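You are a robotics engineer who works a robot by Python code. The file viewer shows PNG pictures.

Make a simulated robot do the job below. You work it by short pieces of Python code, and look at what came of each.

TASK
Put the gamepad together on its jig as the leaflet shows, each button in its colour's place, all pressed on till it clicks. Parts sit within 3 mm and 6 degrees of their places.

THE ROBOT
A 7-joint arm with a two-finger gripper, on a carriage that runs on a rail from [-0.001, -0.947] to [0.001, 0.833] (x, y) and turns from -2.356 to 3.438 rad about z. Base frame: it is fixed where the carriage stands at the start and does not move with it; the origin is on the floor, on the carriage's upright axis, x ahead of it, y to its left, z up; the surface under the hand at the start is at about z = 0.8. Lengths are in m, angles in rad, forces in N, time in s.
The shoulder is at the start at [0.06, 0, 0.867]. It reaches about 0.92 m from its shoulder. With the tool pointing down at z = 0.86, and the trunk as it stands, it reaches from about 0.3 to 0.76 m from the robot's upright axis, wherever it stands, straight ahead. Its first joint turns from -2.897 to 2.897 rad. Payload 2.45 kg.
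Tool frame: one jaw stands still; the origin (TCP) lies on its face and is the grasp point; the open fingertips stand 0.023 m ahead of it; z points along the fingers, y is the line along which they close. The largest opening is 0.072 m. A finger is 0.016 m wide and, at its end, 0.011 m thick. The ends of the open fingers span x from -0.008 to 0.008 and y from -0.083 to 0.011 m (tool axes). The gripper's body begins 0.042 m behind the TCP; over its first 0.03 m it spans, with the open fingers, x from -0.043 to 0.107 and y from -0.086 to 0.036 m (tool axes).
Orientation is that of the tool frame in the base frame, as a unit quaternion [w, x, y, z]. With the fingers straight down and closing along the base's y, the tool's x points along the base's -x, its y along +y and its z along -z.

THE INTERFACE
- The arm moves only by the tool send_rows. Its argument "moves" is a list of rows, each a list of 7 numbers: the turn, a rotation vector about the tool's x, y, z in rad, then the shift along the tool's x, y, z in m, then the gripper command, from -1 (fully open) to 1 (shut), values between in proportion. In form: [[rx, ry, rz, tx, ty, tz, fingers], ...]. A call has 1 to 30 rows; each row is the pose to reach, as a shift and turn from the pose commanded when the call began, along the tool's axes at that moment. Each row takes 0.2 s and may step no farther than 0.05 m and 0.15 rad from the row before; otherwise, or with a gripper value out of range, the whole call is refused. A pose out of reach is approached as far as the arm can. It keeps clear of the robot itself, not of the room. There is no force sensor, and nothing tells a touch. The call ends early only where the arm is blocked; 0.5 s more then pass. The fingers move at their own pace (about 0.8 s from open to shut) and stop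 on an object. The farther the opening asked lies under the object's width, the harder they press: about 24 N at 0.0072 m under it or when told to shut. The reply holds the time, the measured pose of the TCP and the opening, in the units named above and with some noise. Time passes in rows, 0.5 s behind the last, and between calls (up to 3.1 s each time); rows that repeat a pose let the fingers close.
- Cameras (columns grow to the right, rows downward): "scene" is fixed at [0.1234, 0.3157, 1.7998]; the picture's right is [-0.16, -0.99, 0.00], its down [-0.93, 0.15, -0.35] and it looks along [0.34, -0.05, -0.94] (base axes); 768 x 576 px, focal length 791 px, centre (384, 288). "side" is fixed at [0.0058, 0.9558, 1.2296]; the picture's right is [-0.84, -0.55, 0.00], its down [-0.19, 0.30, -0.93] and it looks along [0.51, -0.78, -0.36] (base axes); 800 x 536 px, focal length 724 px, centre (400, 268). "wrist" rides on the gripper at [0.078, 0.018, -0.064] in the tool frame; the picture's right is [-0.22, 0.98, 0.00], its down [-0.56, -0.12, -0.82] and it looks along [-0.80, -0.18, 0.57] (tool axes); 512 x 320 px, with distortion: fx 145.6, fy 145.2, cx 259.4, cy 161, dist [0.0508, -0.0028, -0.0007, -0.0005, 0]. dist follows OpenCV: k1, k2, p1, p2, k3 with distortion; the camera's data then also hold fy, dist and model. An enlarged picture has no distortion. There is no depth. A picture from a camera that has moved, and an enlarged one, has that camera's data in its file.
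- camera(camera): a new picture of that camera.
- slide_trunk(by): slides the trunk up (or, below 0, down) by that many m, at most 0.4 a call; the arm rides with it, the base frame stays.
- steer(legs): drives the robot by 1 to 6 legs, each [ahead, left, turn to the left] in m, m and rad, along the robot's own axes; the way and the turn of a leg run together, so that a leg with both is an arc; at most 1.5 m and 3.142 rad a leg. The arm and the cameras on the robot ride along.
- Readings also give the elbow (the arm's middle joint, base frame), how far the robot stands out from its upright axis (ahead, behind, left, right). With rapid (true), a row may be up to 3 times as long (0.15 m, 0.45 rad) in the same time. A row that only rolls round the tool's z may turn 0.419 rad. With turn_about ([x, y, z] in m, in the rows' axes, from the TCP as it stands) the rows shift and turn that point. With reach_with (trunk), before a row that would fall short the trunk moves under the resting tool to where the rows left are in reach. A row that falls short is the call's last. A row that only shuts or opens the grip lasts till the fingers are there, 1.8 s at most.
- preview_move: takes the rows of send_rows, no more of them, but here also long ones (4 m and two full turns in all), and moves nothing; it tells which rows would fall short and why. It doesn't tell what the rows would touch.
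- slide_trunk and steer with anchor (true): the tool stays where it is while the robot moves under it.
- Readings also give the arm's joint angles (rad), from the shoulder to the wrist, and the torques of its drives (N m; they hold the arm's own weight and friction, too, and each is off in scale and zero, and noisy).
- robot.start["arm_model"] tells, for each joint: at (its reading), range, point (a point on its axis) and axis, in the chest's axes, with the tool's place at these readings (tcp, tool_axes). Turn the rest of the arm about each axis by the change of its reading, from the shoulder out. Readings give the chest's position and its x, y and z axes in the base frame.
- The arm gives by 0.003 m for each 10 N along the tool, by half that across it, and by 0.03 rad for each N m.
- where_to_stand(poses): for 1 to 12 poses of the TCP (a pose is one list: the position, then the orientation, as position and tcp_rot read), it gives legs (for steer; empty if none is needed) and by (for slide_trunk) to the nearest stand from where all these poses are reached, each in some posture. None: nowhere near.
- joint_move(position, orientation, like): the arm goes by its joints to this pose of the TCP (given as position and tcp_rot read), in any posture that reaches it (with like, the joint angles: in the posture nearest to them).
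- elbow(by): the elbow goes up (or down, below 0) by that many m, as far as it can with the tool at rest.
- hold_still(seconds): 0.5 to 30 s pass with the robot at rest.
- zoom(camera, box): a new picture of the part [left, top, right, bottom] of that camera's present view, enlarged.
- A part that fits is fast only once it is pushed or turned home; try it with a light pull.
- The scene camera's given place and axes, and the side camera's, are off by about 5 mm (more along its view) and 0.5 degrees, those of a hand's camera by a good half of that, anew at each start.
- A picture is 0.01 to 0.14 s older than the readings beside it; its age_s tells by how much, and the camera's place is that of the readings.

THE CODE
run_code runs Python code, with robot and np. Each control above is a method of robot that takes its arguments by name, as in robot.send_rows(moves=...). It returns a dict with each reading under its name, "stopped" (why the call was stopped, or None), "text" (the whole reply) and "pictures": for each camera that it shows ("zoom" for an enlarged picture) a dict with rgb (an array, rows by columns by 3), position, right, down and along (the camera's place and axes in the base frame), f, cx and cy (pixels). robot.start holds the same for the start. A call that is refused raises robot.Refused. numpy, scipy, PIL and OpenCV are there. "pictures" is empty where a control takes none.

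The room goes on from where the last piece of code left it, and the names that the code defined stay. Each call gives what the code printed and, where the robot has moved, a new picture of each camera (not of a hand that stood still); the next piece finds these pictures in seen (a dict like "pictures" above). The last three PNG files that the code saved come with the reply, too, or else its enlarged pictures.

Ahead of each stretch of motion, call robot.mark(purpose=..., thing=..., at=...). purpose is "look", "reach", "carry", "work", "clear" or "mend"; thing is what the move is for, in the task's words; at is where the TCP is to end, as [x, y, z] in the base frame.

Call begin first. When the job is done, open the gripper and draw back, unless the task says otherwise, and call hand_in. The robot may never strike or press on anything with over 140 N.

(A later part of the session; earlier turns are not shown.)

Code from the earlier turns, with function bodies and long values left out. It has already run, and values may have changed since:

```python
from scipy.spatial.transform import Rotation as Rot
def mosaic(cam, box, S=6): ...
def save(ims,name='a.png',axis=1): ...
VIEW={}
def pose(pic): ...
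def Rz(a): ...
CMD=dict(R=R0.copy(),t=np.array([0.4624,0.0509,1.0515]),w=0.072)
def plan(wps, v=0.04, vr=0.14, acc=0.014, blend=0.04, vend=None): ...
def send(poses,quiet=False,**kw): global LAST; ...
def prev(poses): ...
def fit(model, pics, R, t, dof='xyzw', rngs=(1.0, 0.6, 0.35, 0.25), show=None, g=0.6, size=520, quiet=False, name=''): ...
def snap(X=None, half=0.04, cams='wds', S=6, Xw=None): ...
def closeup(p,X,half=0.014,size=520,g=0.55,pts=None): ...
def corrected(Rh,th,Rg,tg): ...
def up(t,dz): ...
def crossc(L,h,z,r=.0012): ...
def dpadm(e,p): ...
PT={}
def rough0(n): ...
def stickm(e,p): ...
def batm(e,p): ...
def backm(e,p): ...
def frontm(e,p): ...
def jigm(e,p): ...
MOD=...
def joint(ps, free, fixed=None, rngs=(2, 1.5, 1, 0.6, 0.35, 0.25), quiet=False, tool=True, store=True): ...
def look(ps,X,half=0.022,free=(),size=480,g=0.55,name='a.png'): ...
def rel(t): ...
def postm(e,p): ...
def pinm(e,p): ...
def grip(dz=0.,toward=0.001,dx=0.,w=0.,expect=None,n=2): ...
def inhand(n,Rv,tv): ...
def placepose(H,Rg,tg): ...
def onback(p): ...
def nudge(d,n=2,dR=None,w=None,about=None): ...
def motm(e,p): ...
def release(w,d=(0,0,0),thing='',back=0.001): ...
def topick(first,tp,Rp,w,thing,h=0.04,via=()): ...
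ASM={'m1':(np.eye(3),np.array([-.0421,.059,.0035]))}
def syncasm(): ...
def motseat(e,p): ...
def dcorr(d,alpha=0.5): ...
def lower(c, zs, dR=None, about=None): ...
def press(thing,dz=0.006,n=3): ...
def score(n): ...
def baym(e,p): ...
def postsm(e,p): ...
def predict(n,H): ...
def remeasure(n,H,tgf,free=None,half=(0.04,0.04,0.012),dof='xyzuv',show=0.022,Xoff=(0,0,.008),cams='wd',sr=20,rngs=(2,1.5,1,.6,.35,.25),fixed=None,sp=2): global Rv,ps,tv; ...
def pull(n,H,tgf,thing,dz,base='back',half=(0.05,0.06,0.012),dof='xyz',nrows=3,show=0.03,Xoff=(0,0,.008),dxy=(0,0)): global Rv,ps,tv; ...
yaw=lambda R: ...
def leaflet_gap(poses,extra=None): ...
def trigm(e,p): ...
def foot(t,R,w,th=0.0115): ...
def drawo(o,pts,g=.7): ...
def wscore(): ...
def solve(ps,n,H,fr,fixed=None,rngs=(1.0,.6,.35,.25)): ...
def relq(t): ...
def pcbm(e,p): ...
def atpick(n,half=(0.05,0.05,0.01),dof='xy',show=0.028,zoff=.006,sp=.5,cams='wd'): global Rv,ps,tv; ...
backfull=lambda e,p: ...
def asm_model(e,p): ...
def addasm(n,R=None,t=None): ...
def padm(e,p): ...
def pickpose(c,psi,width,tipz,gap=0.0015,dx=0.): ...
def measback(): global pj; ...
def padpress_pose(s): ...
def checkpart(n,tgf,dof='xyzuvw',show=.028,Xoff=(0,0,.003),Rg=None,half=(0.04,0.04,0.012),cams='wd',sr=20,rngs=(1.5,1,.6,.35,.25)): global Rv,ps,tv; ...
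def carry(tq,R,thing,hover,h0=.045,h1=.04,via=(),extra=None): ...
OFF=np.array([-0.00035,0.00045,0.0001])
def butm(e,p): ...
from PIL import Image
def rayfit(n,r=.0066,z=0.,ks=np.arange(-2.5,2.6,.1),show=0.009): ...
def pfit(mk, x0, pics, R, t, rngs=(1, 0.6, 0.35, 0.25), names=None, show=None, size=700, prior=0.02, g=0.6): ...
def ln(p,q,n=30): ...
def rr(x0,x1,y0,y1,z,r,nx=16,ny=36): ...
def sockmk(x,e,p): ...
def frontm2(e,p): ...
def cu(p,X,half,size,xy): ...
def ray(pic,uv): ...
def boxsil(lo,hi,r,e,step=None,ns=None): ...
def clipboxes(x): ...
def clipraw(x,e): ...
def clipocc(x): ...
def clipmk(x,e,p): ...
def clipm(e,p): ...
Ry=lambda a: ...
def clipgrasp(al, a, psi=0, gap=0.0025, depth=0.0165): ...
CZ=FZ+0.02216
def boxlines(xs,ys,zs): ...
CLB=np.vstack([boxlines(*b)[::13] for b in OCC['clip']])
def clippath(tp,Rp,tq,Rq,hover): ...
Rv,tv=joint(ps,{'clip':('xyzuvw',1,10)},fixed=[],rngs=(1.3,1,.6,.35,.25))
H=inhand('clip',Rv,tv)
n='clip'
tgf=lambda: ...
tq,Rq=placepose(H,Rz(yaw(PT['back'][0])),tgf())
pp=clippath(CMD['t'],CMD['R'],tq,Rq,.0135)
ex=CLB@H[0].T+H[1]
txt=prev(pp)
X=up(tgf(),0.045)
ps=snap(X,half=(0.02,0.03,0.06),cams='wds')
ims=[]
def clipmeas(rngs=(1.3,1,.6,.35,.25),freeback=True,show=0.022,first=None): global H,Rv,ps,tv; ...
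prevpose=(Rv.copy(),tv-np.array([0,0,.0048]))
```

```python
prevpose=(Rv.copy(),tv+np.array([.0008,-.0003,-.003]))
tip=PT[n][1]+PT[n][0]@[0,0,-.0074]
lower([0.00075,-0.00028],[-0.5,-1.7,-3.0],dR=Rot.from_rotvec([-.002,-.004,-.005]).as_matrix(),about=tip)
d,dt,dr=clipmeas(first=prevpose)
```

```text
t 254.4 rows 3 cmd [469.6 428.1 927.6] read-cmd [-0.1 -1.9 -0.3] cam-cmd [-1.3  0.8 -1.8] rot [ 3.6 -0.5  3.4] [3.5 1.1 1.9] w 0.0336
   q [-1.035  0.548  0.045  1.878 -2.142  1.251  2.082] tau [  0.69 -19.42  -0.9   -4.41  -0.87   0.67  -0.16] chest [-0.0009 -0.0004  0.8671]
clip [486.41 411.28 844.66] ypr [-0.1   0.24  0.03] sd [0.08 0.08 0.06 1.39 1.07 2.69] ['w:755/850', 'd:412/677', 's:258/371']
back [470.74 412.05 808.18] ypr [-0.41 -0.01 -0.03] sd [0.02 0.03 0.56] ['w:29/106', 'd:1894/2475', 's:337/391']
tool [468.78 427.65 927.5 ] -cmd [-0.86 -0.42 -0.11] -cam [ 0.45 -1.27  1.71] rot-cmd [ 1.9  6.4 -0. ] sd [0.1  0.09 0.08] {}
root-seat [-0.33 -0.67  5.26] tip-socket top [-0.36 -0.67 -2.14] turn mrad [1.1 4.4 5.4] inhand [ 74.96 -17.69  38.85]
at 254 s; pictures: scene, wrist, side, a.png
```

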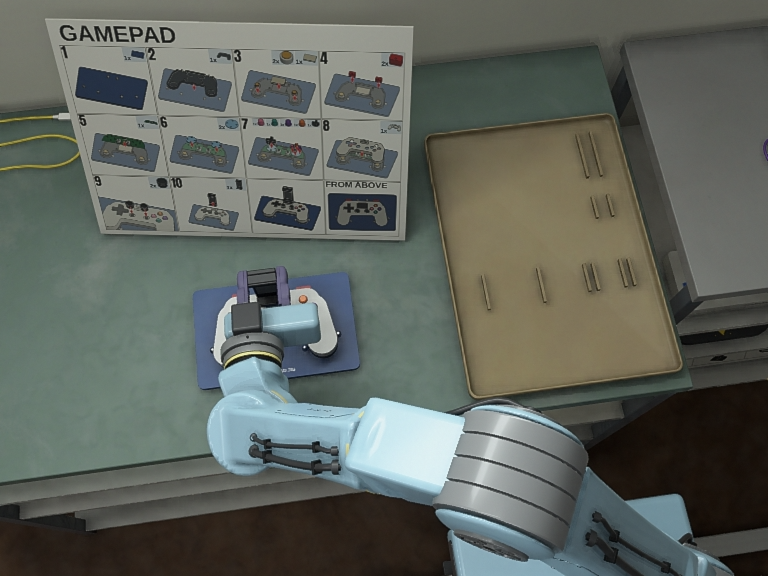

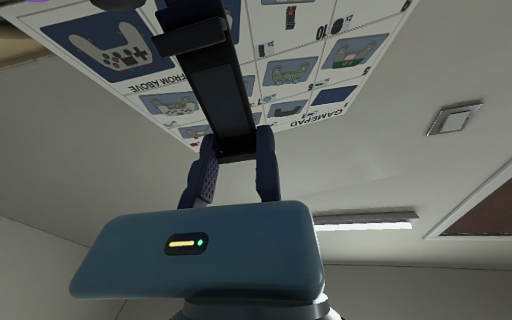

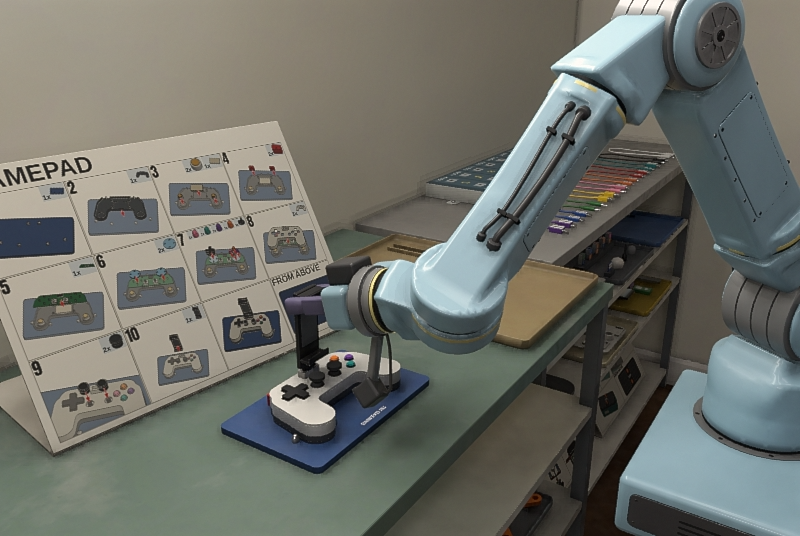

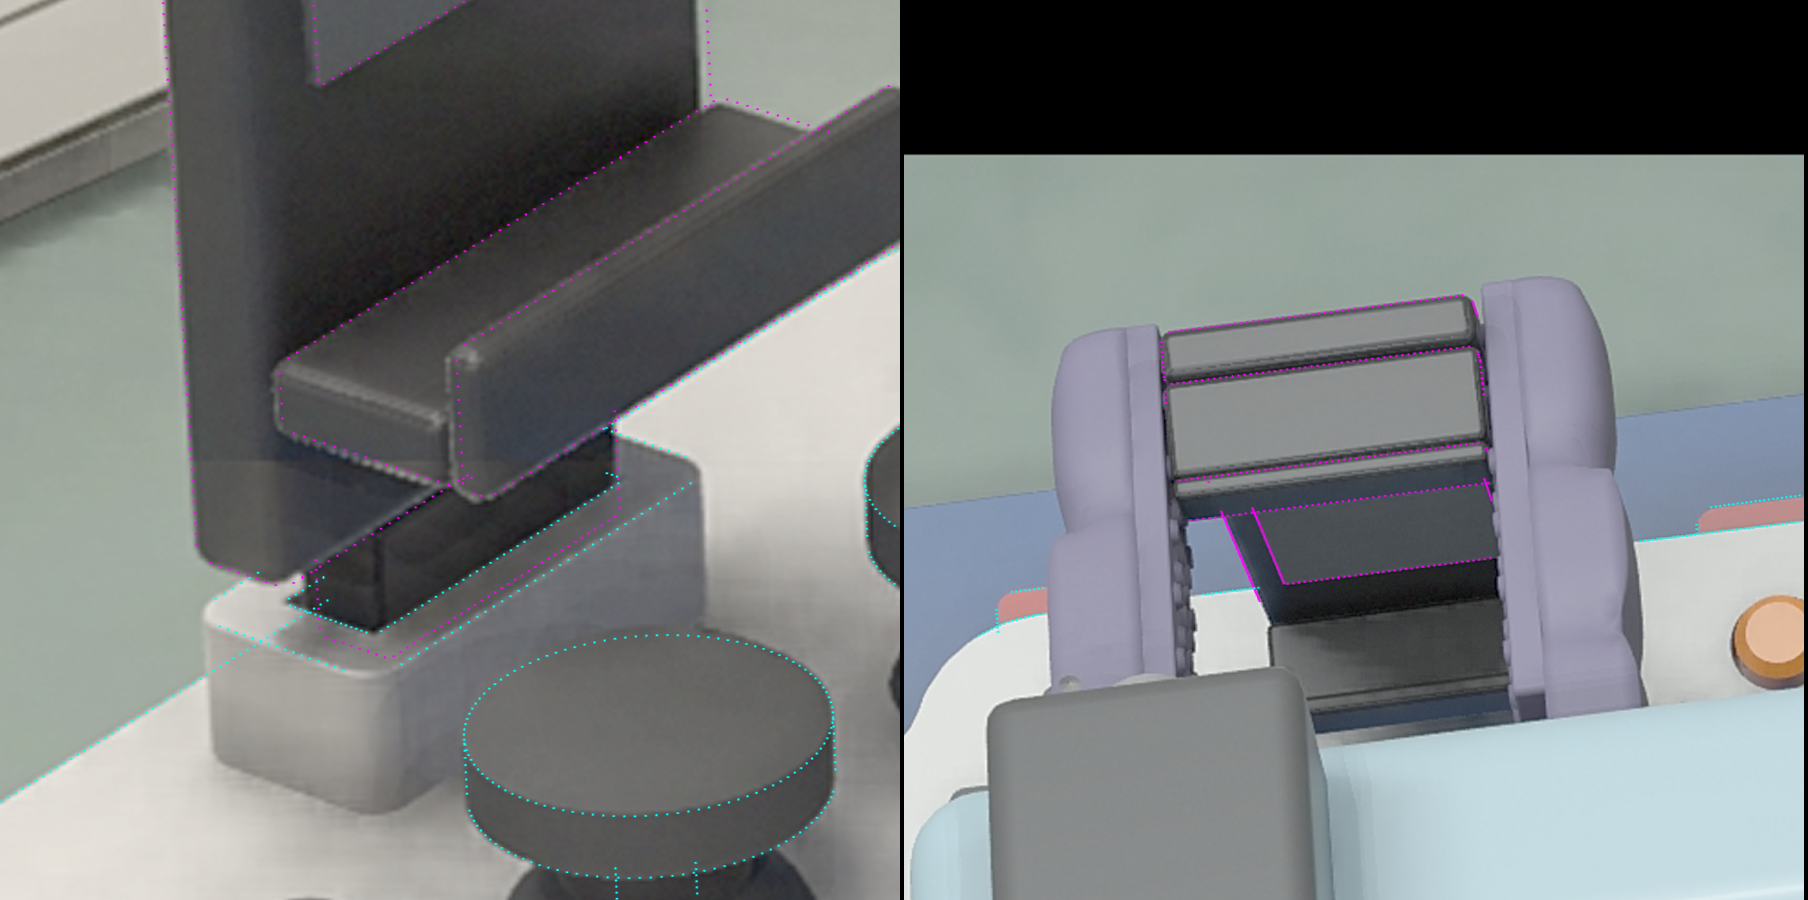

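```python
prevpose=(Rv.copy(),tv+np.array([.0002,.0004,-.004]))
lower([0.0002,0.0004],[-2.2,-4.8])
d,dt,dr=clipmeas(first=prevpose)
```

```text
t 255.2 rows 2 cmd [469.8 428.5 922.8] read-cmd [-0.6 -0.6  0.8] cam-cmd [-0.8  0.2  0.5] rot [-1.2 -0.4 -0.2] [-0.6  3.   2. ] w 0.0336
   q [-1.037  0.557  0.044  1.876 -2.145  1.255  2.084] tau [  0.76 -17.02  -0.65  -3.8   -0.47   0.22  -0.02] chest [-0.0011 -0.0006  0.8672]
clip [486.94 411.72 840.97] ypr [-0.11  0.23 -0.1 ] sd [0.08 0.08 0.06 1.35 1.06 2.65] ['w:788/850', 'd:421/670', 's:267/370']
back [470.75 412.05 808.18] ypr [-0.41 -0.01 -0.03] sd [0.02 0.03 0.55] ['w:85/250', 'd:1804/2383', 's:347/413']
tool [469.3  428.29 923.76] -cmd [-0.55 -0.19  0.95] -cam [ 0.24 -0.39  0.45] rot-cmd [-0.1  6.  -0.4] sd [0.1  0.08 0.07] {}
root-seat [ 0.21 -0.23  1.57] tip-socket top [ 0.18 -0.24 -5.83] turn mrad [-1.2  4.2  5.3] inhand [ 74.95 -17.71  38.85]
at 255 s; pictures: scene, wrist, side, a.png
```

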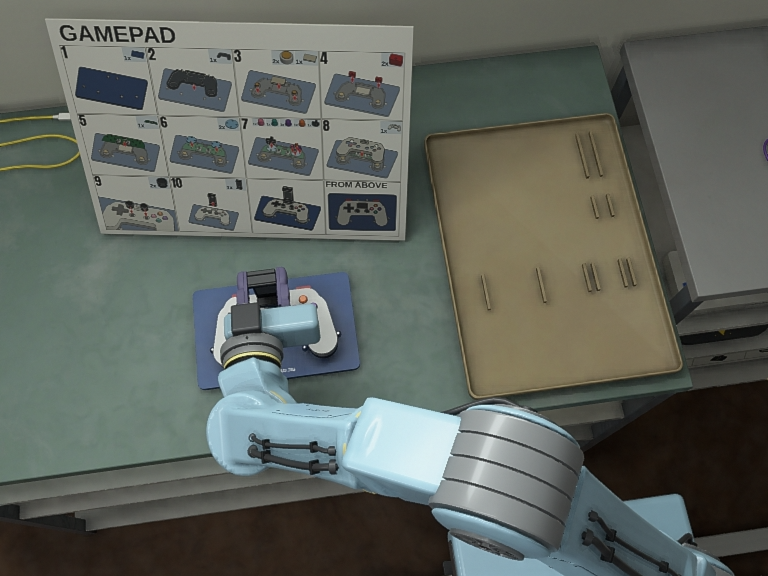

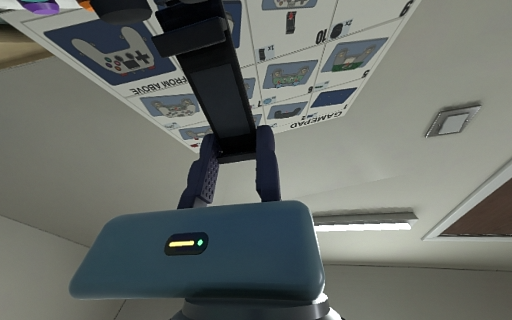

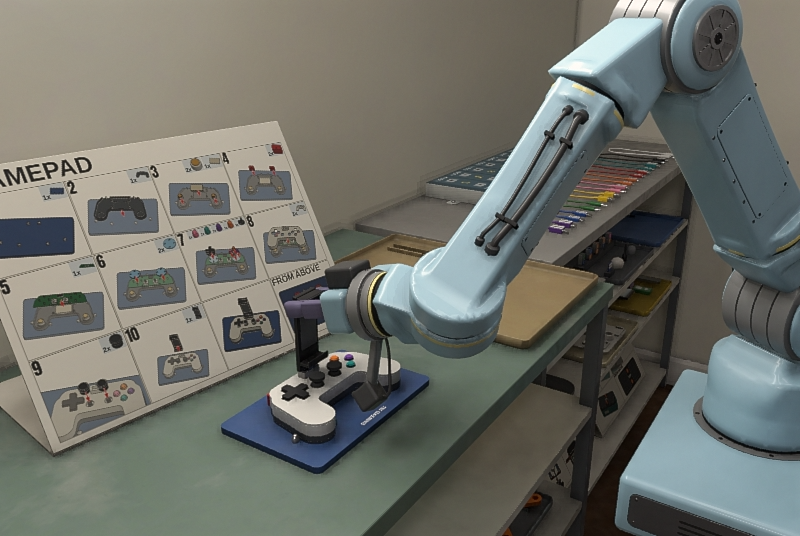

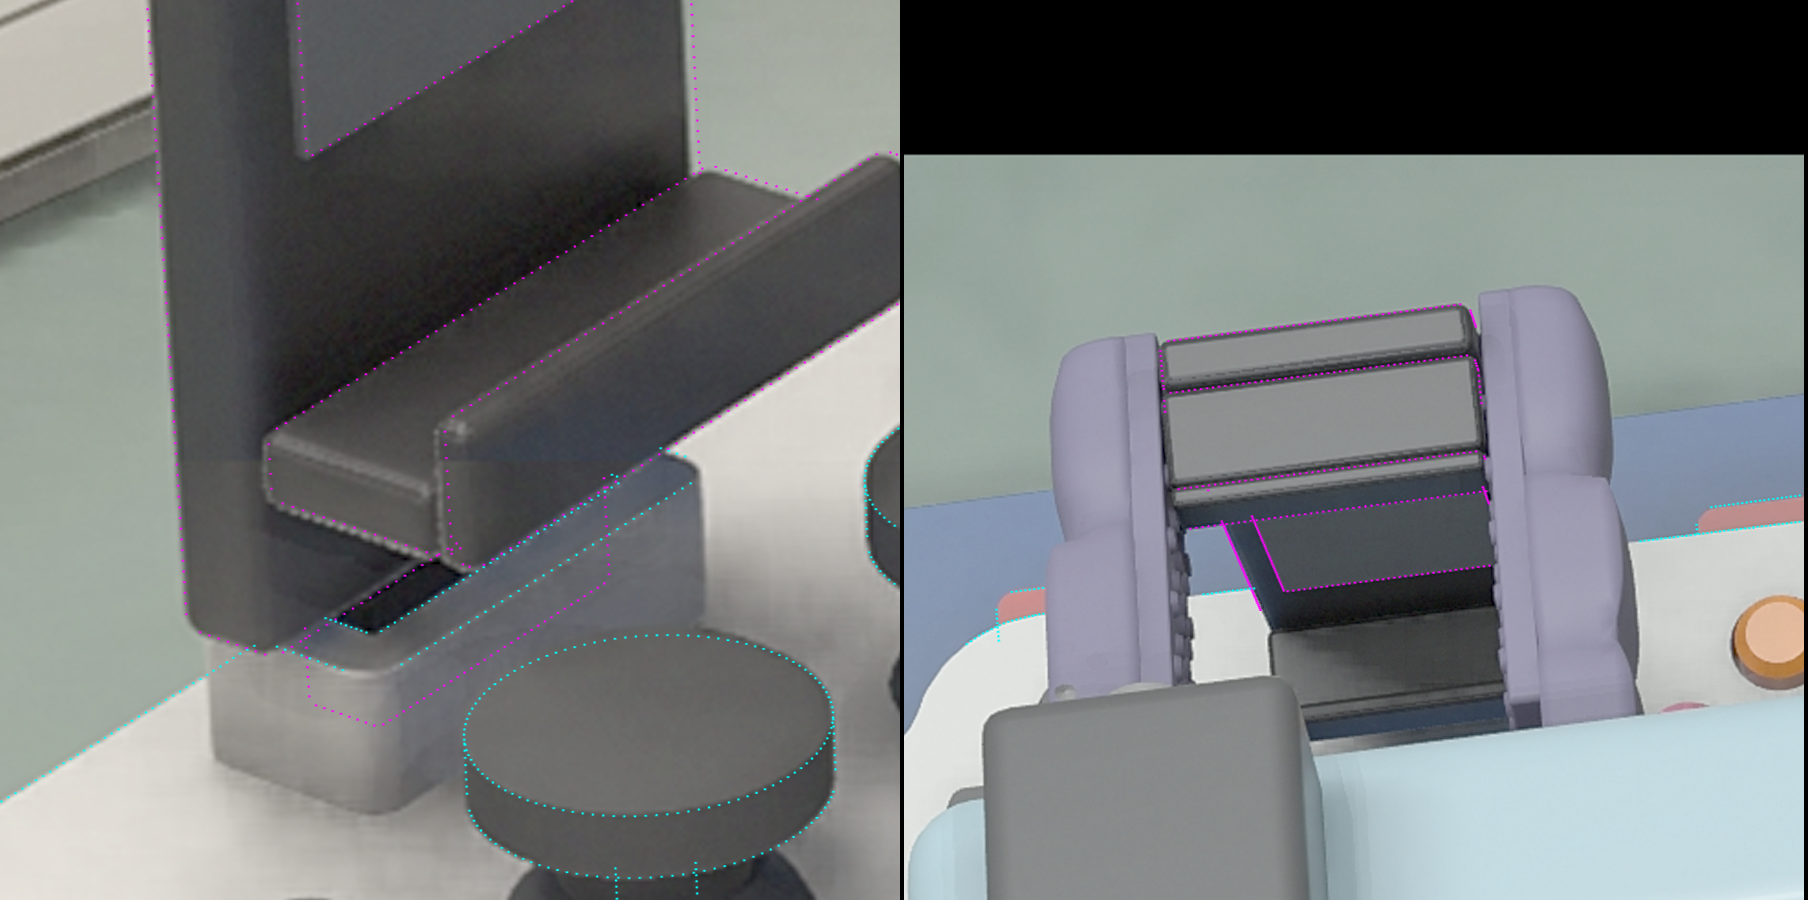

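```python
prevpose=(Rv.copy(),tv+np.array([0,0,-.0012]))
robot.mark(purpose='work',thing='phone clip',at=list(up(CMD['t'],-.004)))
nudge([0,0.0001,-0.0040],n=3)
d,dt,dr=clipmeas(first=prevpose)
```

```text
t 256.0 rows 3 cmd [469.8 428.6 918.8] read-cmd [-0.5 -0.7  4.9] cam-cmd [-1.5  0.2  3. ] rot [ 0.4 -0.5  1. ] [-0.2  0.4  0.4] w 0.0336
   q [-1.037  0.56   0.045  1.876 -2.147  1.257  2.087] tau [  0.54 -12.53  -0.13  -1.88   0.95  -0.17  -0.04] chest [-0.0013 -0.0008  0.8673]
clip [486.52 411.85 839.97] ypr [-0.14  0.23 -0.08] sd [0.08 0.08 0.05 1.38 1.07 2.68] ['w:759/850', 'd:407/667', 's:257/371']
back [470.73 412.07 808.18] ypr [-0.4  -0.01 -0.03] sd [0.02 0.03 0.55] ['w:125/310', 'd:1781/2344', 's:349/418']
tool [468.92 428.4  922.76] -cmd [-0.92 -0.17  3.95] -cam [ 0.55 -0.41  0.94] rot-cmd [-0.2  5.8 -1.5] sd [0.1  0.08 0.07] {}
root-seat [-0.2  -0.12  0.57] tip-socket top [-0.23 -0.14 -6.83] turn mrad [-0.9  4.3  4.5] inhand [ 74.97 -17.67  38.8 ]
at 256 s; pictures: scene, wrist, side, a.png
```

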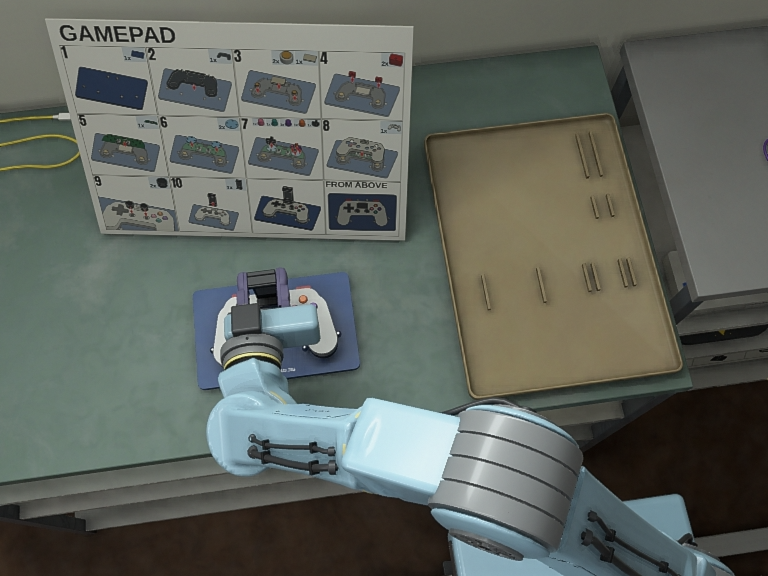

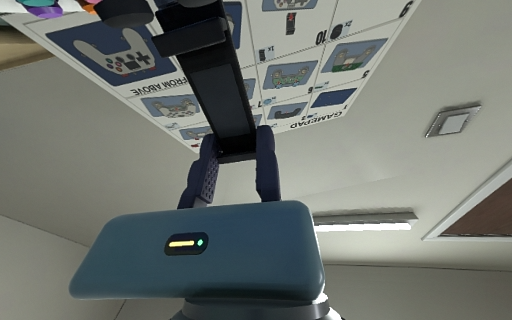

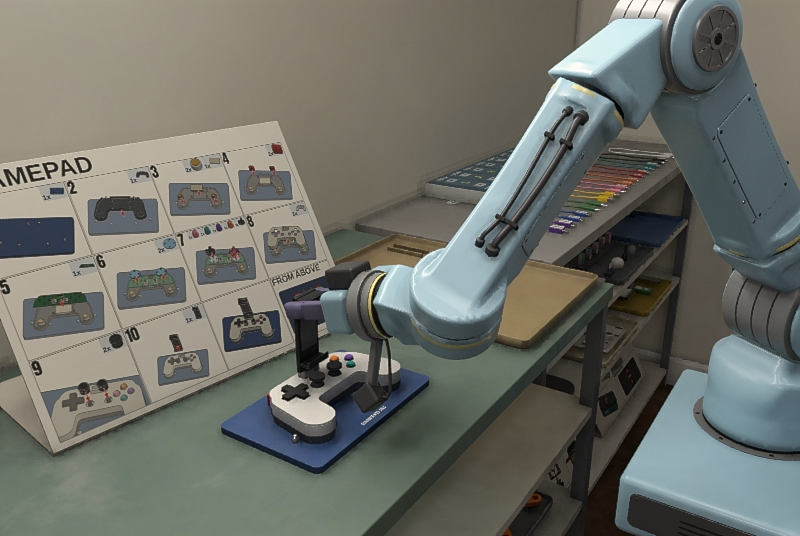

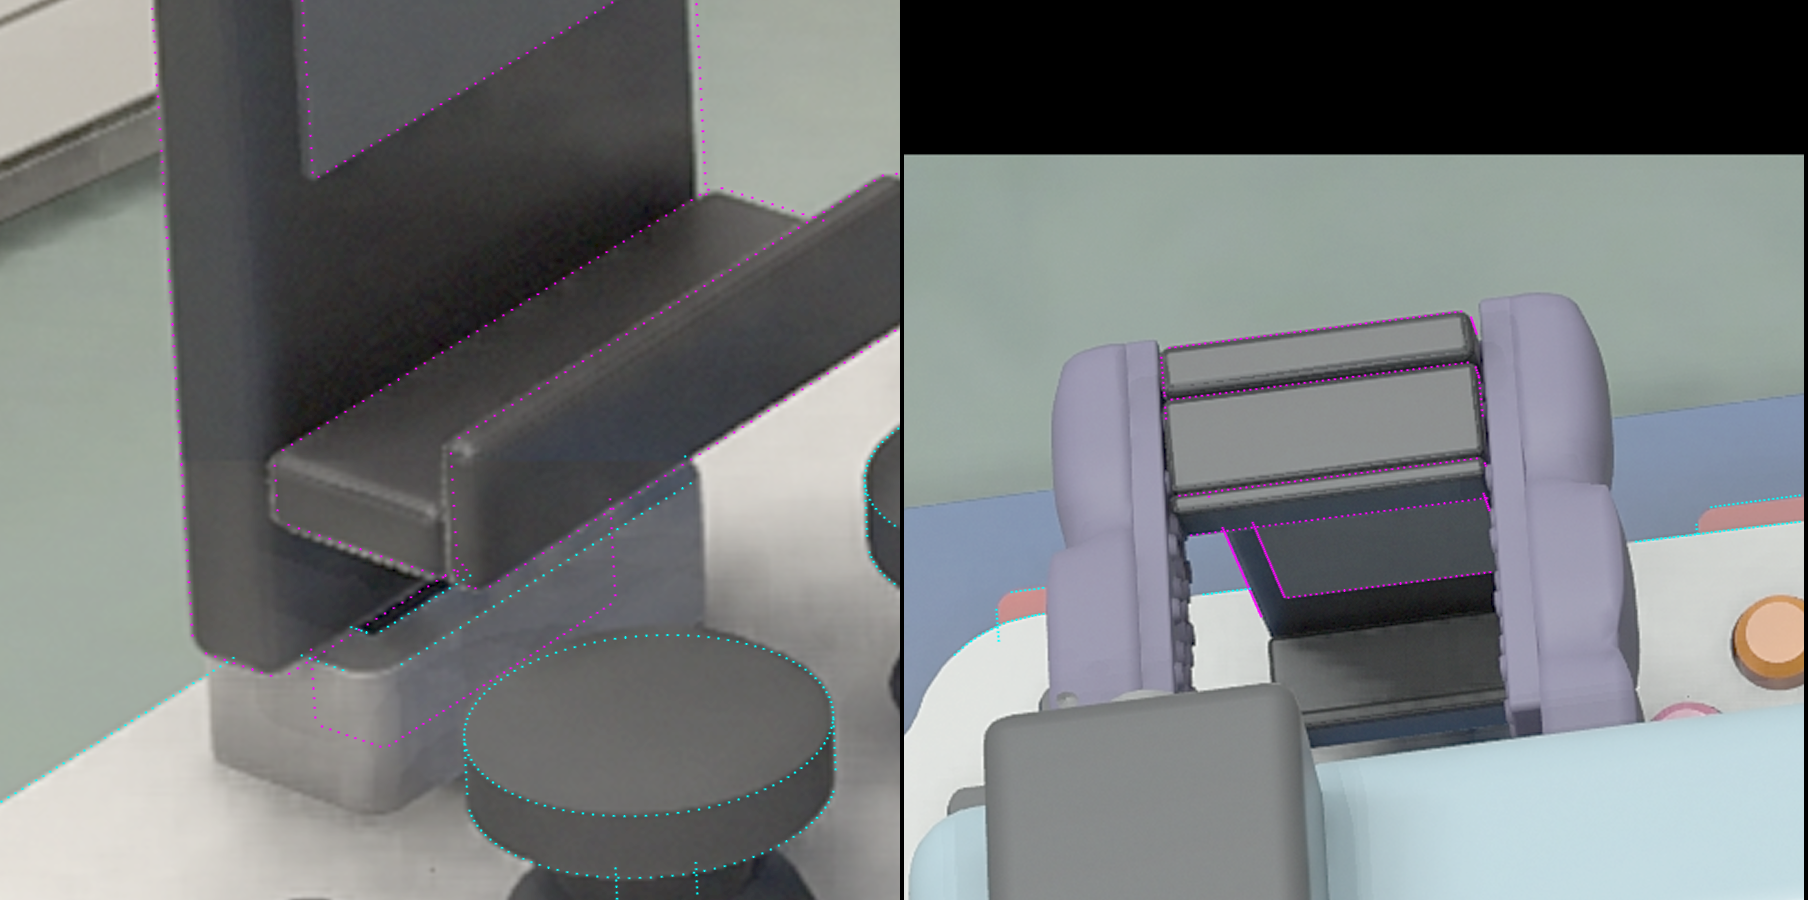

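```python
ps_before=ps; z0=PT[n][1][2]; B0=PT['back']
prevpose=(Rv.copy(),tv+np.array([0,0,.0012]))
robot.mark(purpose='work',thing='phone clip',at=list(up(CMD['t'],.006)))
nudge([0.0002,0.0002,0.0060],n=3)
d,dt,dr=clipmeas(first=prevpose,freeback='xyzuvw')
print('clip rose',(PT[n][1][2]-z0)*1000)
X=onback((0.005,0.005,.03))
save([closeup(ps_before[1],X,0.035,900,0.55),closeup(ps[1],X,0.035,900,0.55)],'a.png')
```

```text
t 257.0 rows 3 cmd [470.  428.8 924.8] read-cmd [-1.2 -0.7  0.2] cam-cmd [-0.6  0.1 -0.2] rot [-0.8  5.1  2.6] [-0.6  6.5  1.3] w 0.0336
   q [-1.033  0.555  0.047  1.874 -2.14   1.25   2.079] tau [  0.25 -20.92  -0.98  -4.72  -1.51   0.76  -0.07] chest [-0.0009 -0.0005  0.867 ]
clip [486.73 412.07 841.39] ypr [-0.15  0.59 -0.08] sd [0.08 0.08 0.05 1.35 1.11 2.67] ['w:789/850', 'd:413/662', 's:256/366']
back [470.75 412.24 809.68] ypr [-0.28  0.3  -0.05] sd [0.04 0.04 0.03 0.44 0.78 0.6 ] ['w:135/343', 'd:1803/2343', 's:355/409']
tool [469.61 428.66 924.26] -cmd [-0.43 -0.12 -0.56] -cam [ 0.17 -0.26 -0.37] rot-cmd [-0.5 11.1 -2.2] sd [0.1  0.08 0.07] {}
root-seat [-0.18 -0.11  0.58] tip-socket top [-0.26 -0.12 -6.82] turn mrad [-0.7  5.   2.3] inhand [ 74.97 -17.66  38.77]
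clip rose 1.4215770430677788
at 257 s; pictures: scene, wrist, side, a.png
```

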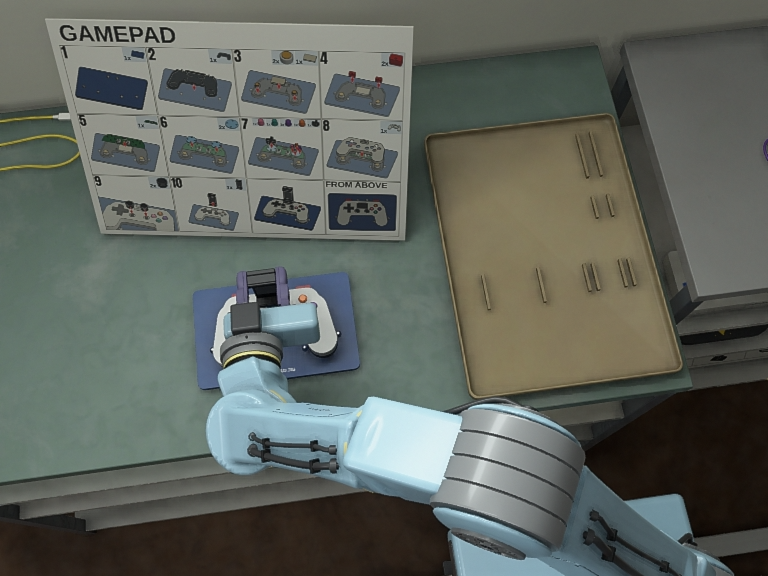

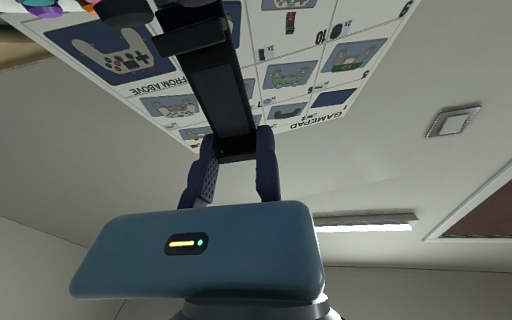

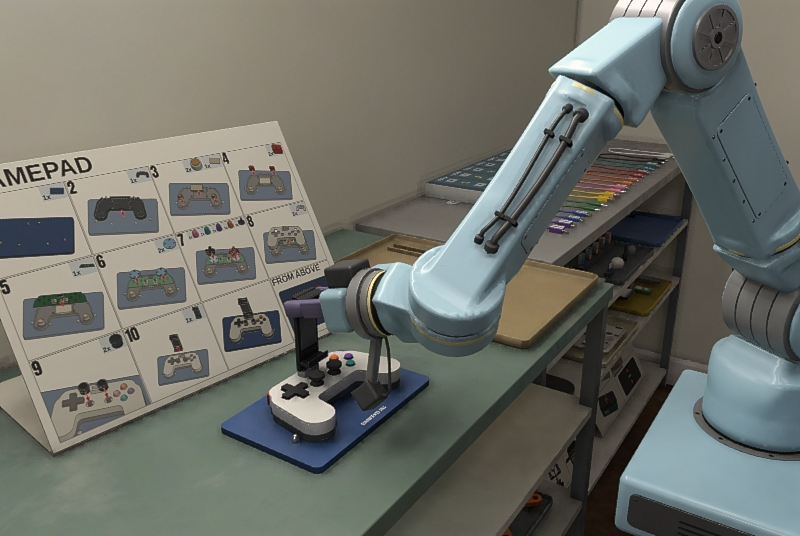

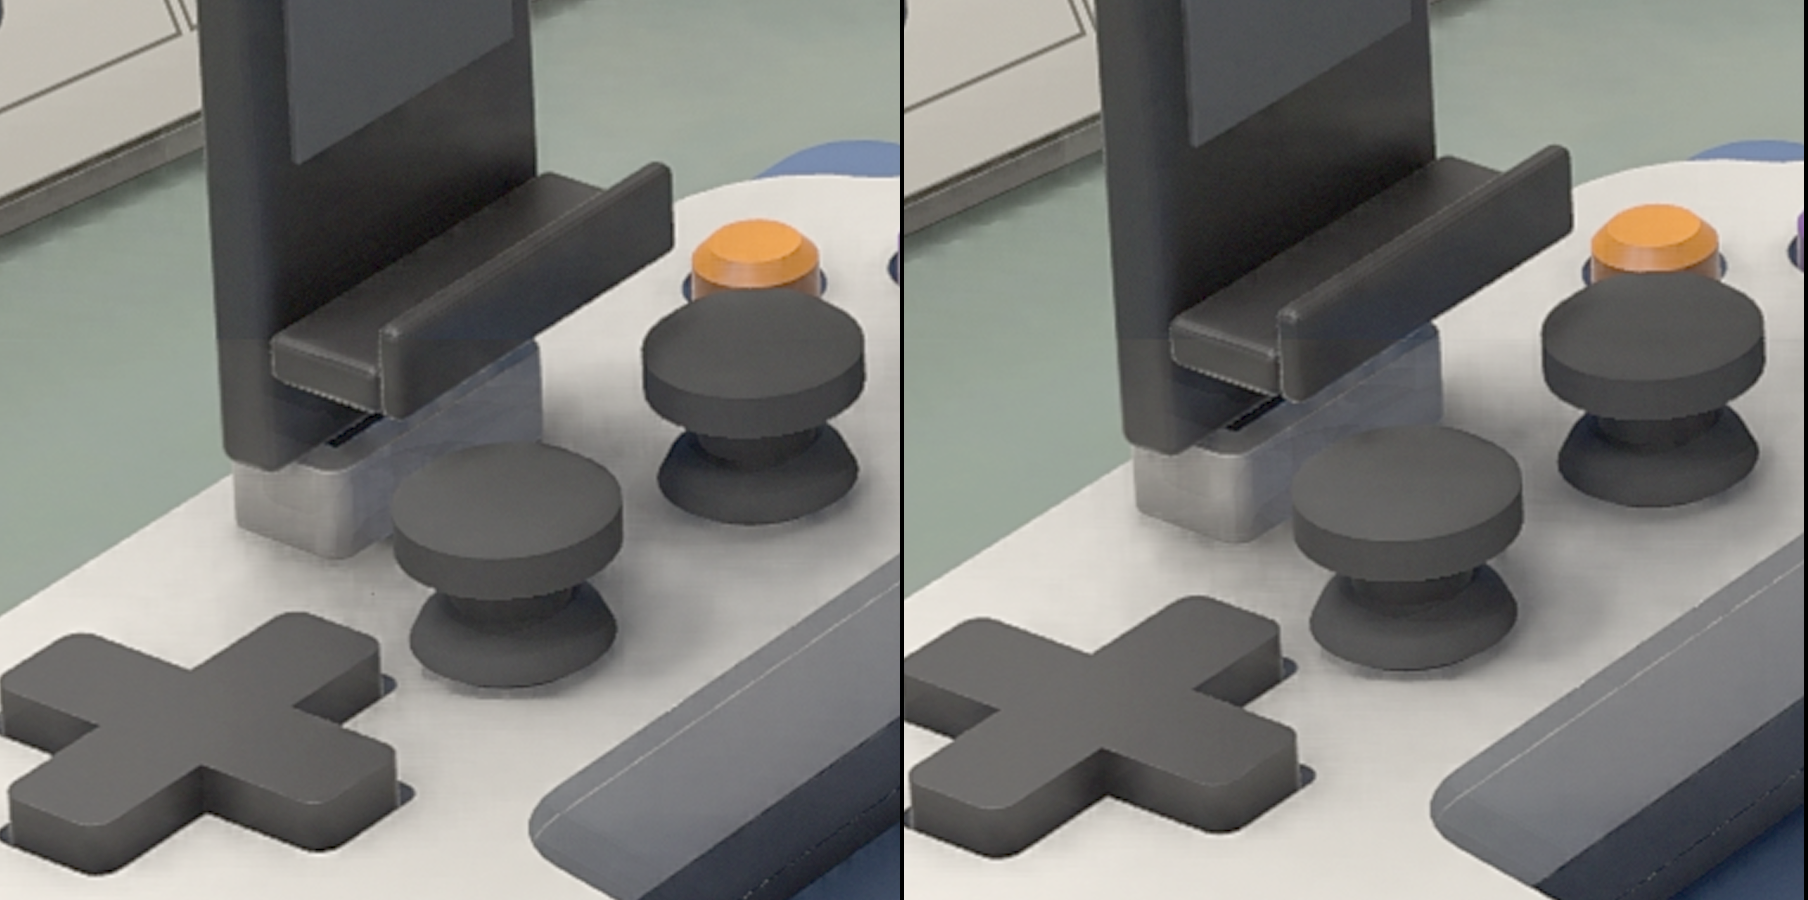

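```python
R=CMD['R']; t=CMD['t']+[-0.0001,0.0003,-0.0021]
tend=t+[-0.085,0.002,0.085]
robot.mark(purpose='clear',thing='phone clip',at=list(tend))
sv=dict(CMD); CMD.update(t=t,w=0.044)
pp=plan([(t+R[:,1]*.002-R[:,2]*.003,None,0.047),(t+R[:,1]*.002-R[:,2]*.04+[0,0,.006],None,0.062),(tend,None,0.072)],blend=[.0015,.015]); CMD.update(sv)
pp=[(t,R,0.),(t,R,0.044)]+pp
txt=prev(pp); print(txt); assert 'every row is in reach' in txt
send(pp)
addasm('clip',np.eye(3),(.016,0,CZ+.0005))
FSs=mosaic('scene',[185,245,365,395]); FDs=mosaic('side',[215,280,435,478])
pj=[FDs,FSs]
PT['back']=fit(MOD['back'],pj,Rz(yaw(PT['back'][0])),np.r_[PT['back'][1][:2],.8081],'xyzuvw',name='gamepad',rngs=(1.5,1,.6,.35,.25)); syncasm()
save([closeup(p,onback((-.012,0,.035)),0.11,980,0.65) for p in pj],'a.png')
```

```text
every row is in reach
t 259.2 rows 8 cmd [ 384.9  431.1 1007.7] read-cmd [-1.3  0.8  0.7] cam-cmd [-1.7  1.9  0.8] rot [ 0.4 -0.5  1. ] [ 1.9 -1.   3.1] w 0.0715
   q [-1.169  0.368  0.089  1.895 -1.988  1.393  1.838] tau [ -0.43 -15.97  -0.27  -4.73  -1.27   0.27  -0.02] chest [-0.0009 -0.0005  0.8672]
gamepad t [470.78 412.21 808.19] ypr [-0.28  0.   -0.03] n [2719, 3003] med 0.056 inl 0.83 sd [0.02 0.02 0.02 0.25 0.38 0.35]
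at 259 s; pictures: scene, wrist, side, a.png
```

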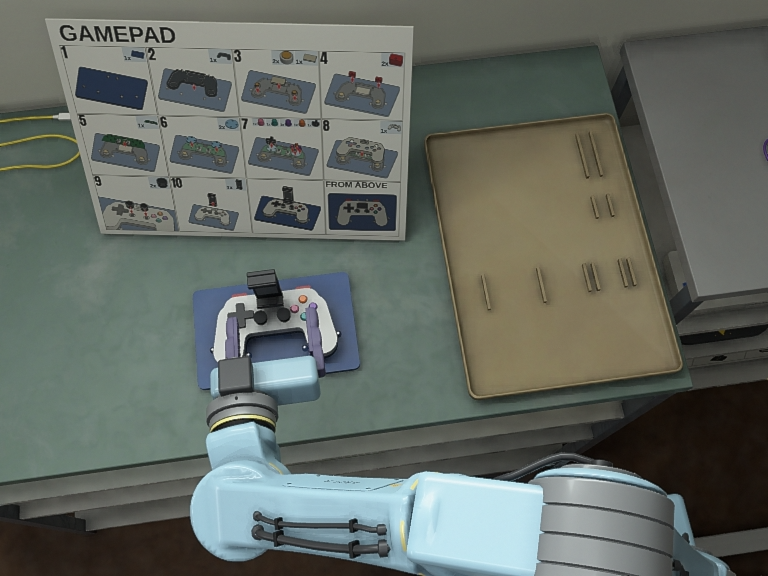

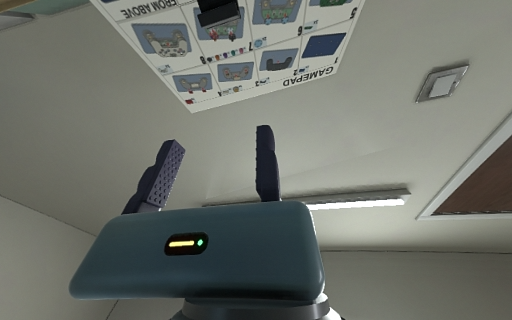

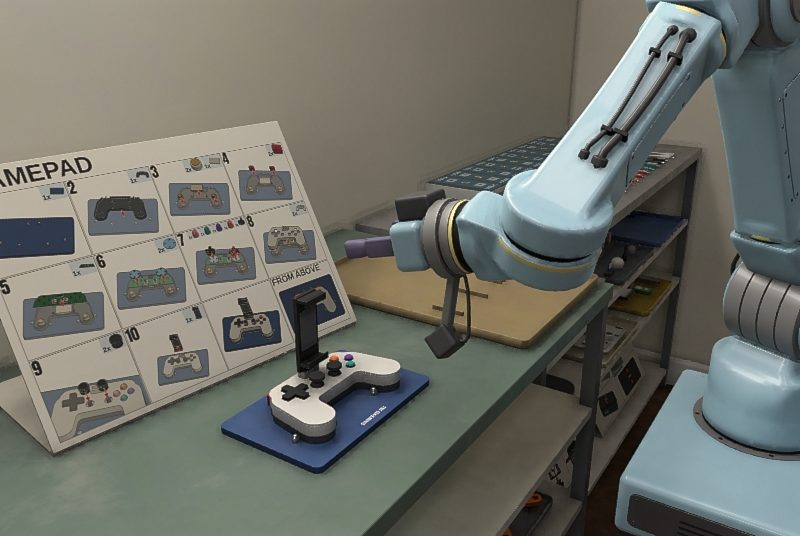

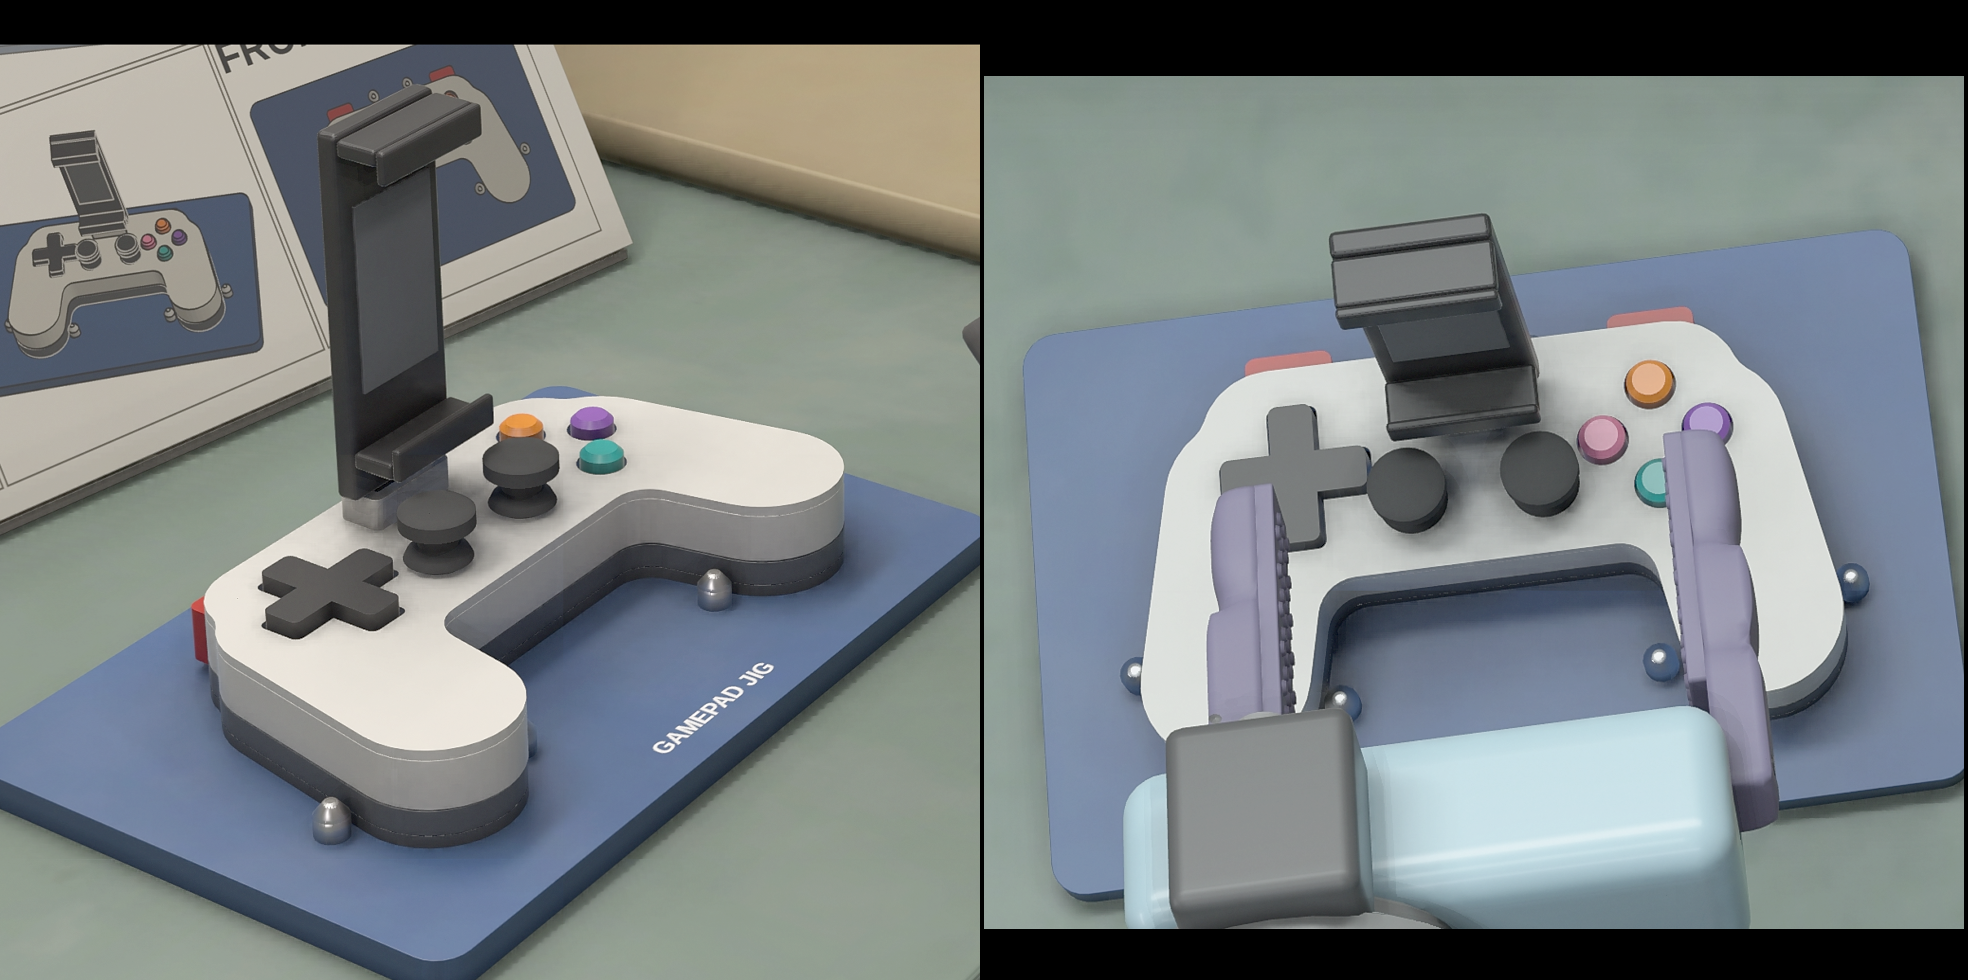

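```python
Rj,tj=fit(MOD['jig'],pj,*PT['jig'],dof='xyw',name='jig'); print('jig moved',((tj-PT['jig'][1])*1000).round(2))
for m in('front','clip','s1','s2','dpad','pink','teal','purple','orange'):
    R0_,t0_=PT['back'][0]@ASM[m][0],onback(ASM[m][1])
    R_,t_=fit(MOD[m],pj,R0_,t0_,dof='xyzuvw' if m in('front','clip') else 'xyz',rngs=(.6,.35,.25),quiet=True)
    print(m,'from its place on the shell',((t_-t0_)*1000).round(2),'deg',np.degrees(np.linalg.norm(Rot.from_matrix(R_@R0_.T).as_rotvec())).round(2))
print('shell from the jig centre',((PT['back'][1]-np.array([.4702,.41318,.8081]))*1000).round(2),round(yaw(PT['back'][0]),2))
Image.fromarray(robot.camera(camera='scene')['pictures']['scene']['rgb']).save('a.png')
```

```text
jig t [470.23 413.17 808.1 ] ypr [-0.01  0.    0.  ] n [869, 1059] med 0.04 inl 0.95 sd [0.02 0.02 0.22]
jig moved [ 0.03 -0.01  0.  ]
front from its place on the shell [-0.02  0.04  0.  ] deg 0.07
clip from its place on the shell [-0.36 -0.12  0.21] deg 0.35
s1 from its place on the shell [-0.01  0.03  0.03] deg 0.0
s2 from its place on the shell [ 0.05 -0.04  0.01] deg 0.0
dpad from its place on the shell [0.07 0.   0.02] deg 0.0
pink from its place on the shell [-0.23 -0.02  0.56] deg 0.0
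teal from its place on the shell [-0.07  0.05  0.09] deg 0.0
purple from its place on the shell [-0.09  0.05  0.03] deg 0.0
orange from its place on the shell [-0.06  0.   -0.01] deg 0.0
shell from the jig centre [ 0.58 -0.97  0.09] -0.28
at 259 s; pictures: a.png
```

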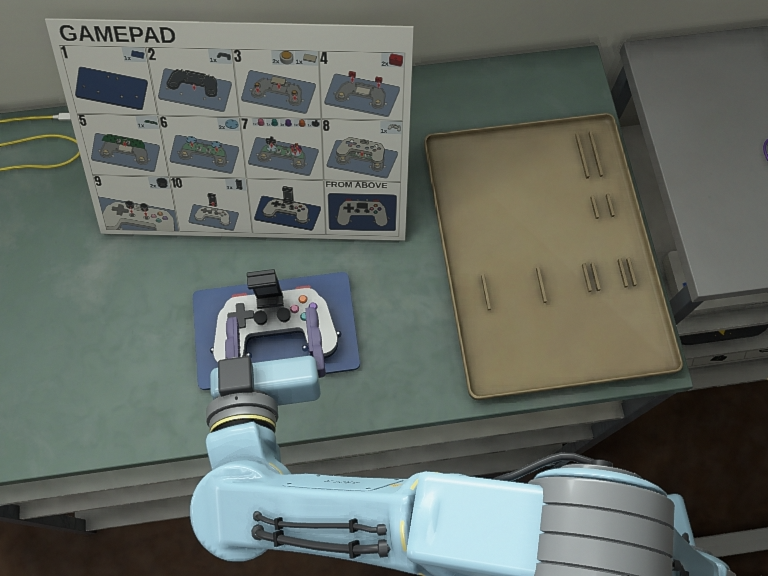

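Request:
hand_in()

```text
Handed in.
```

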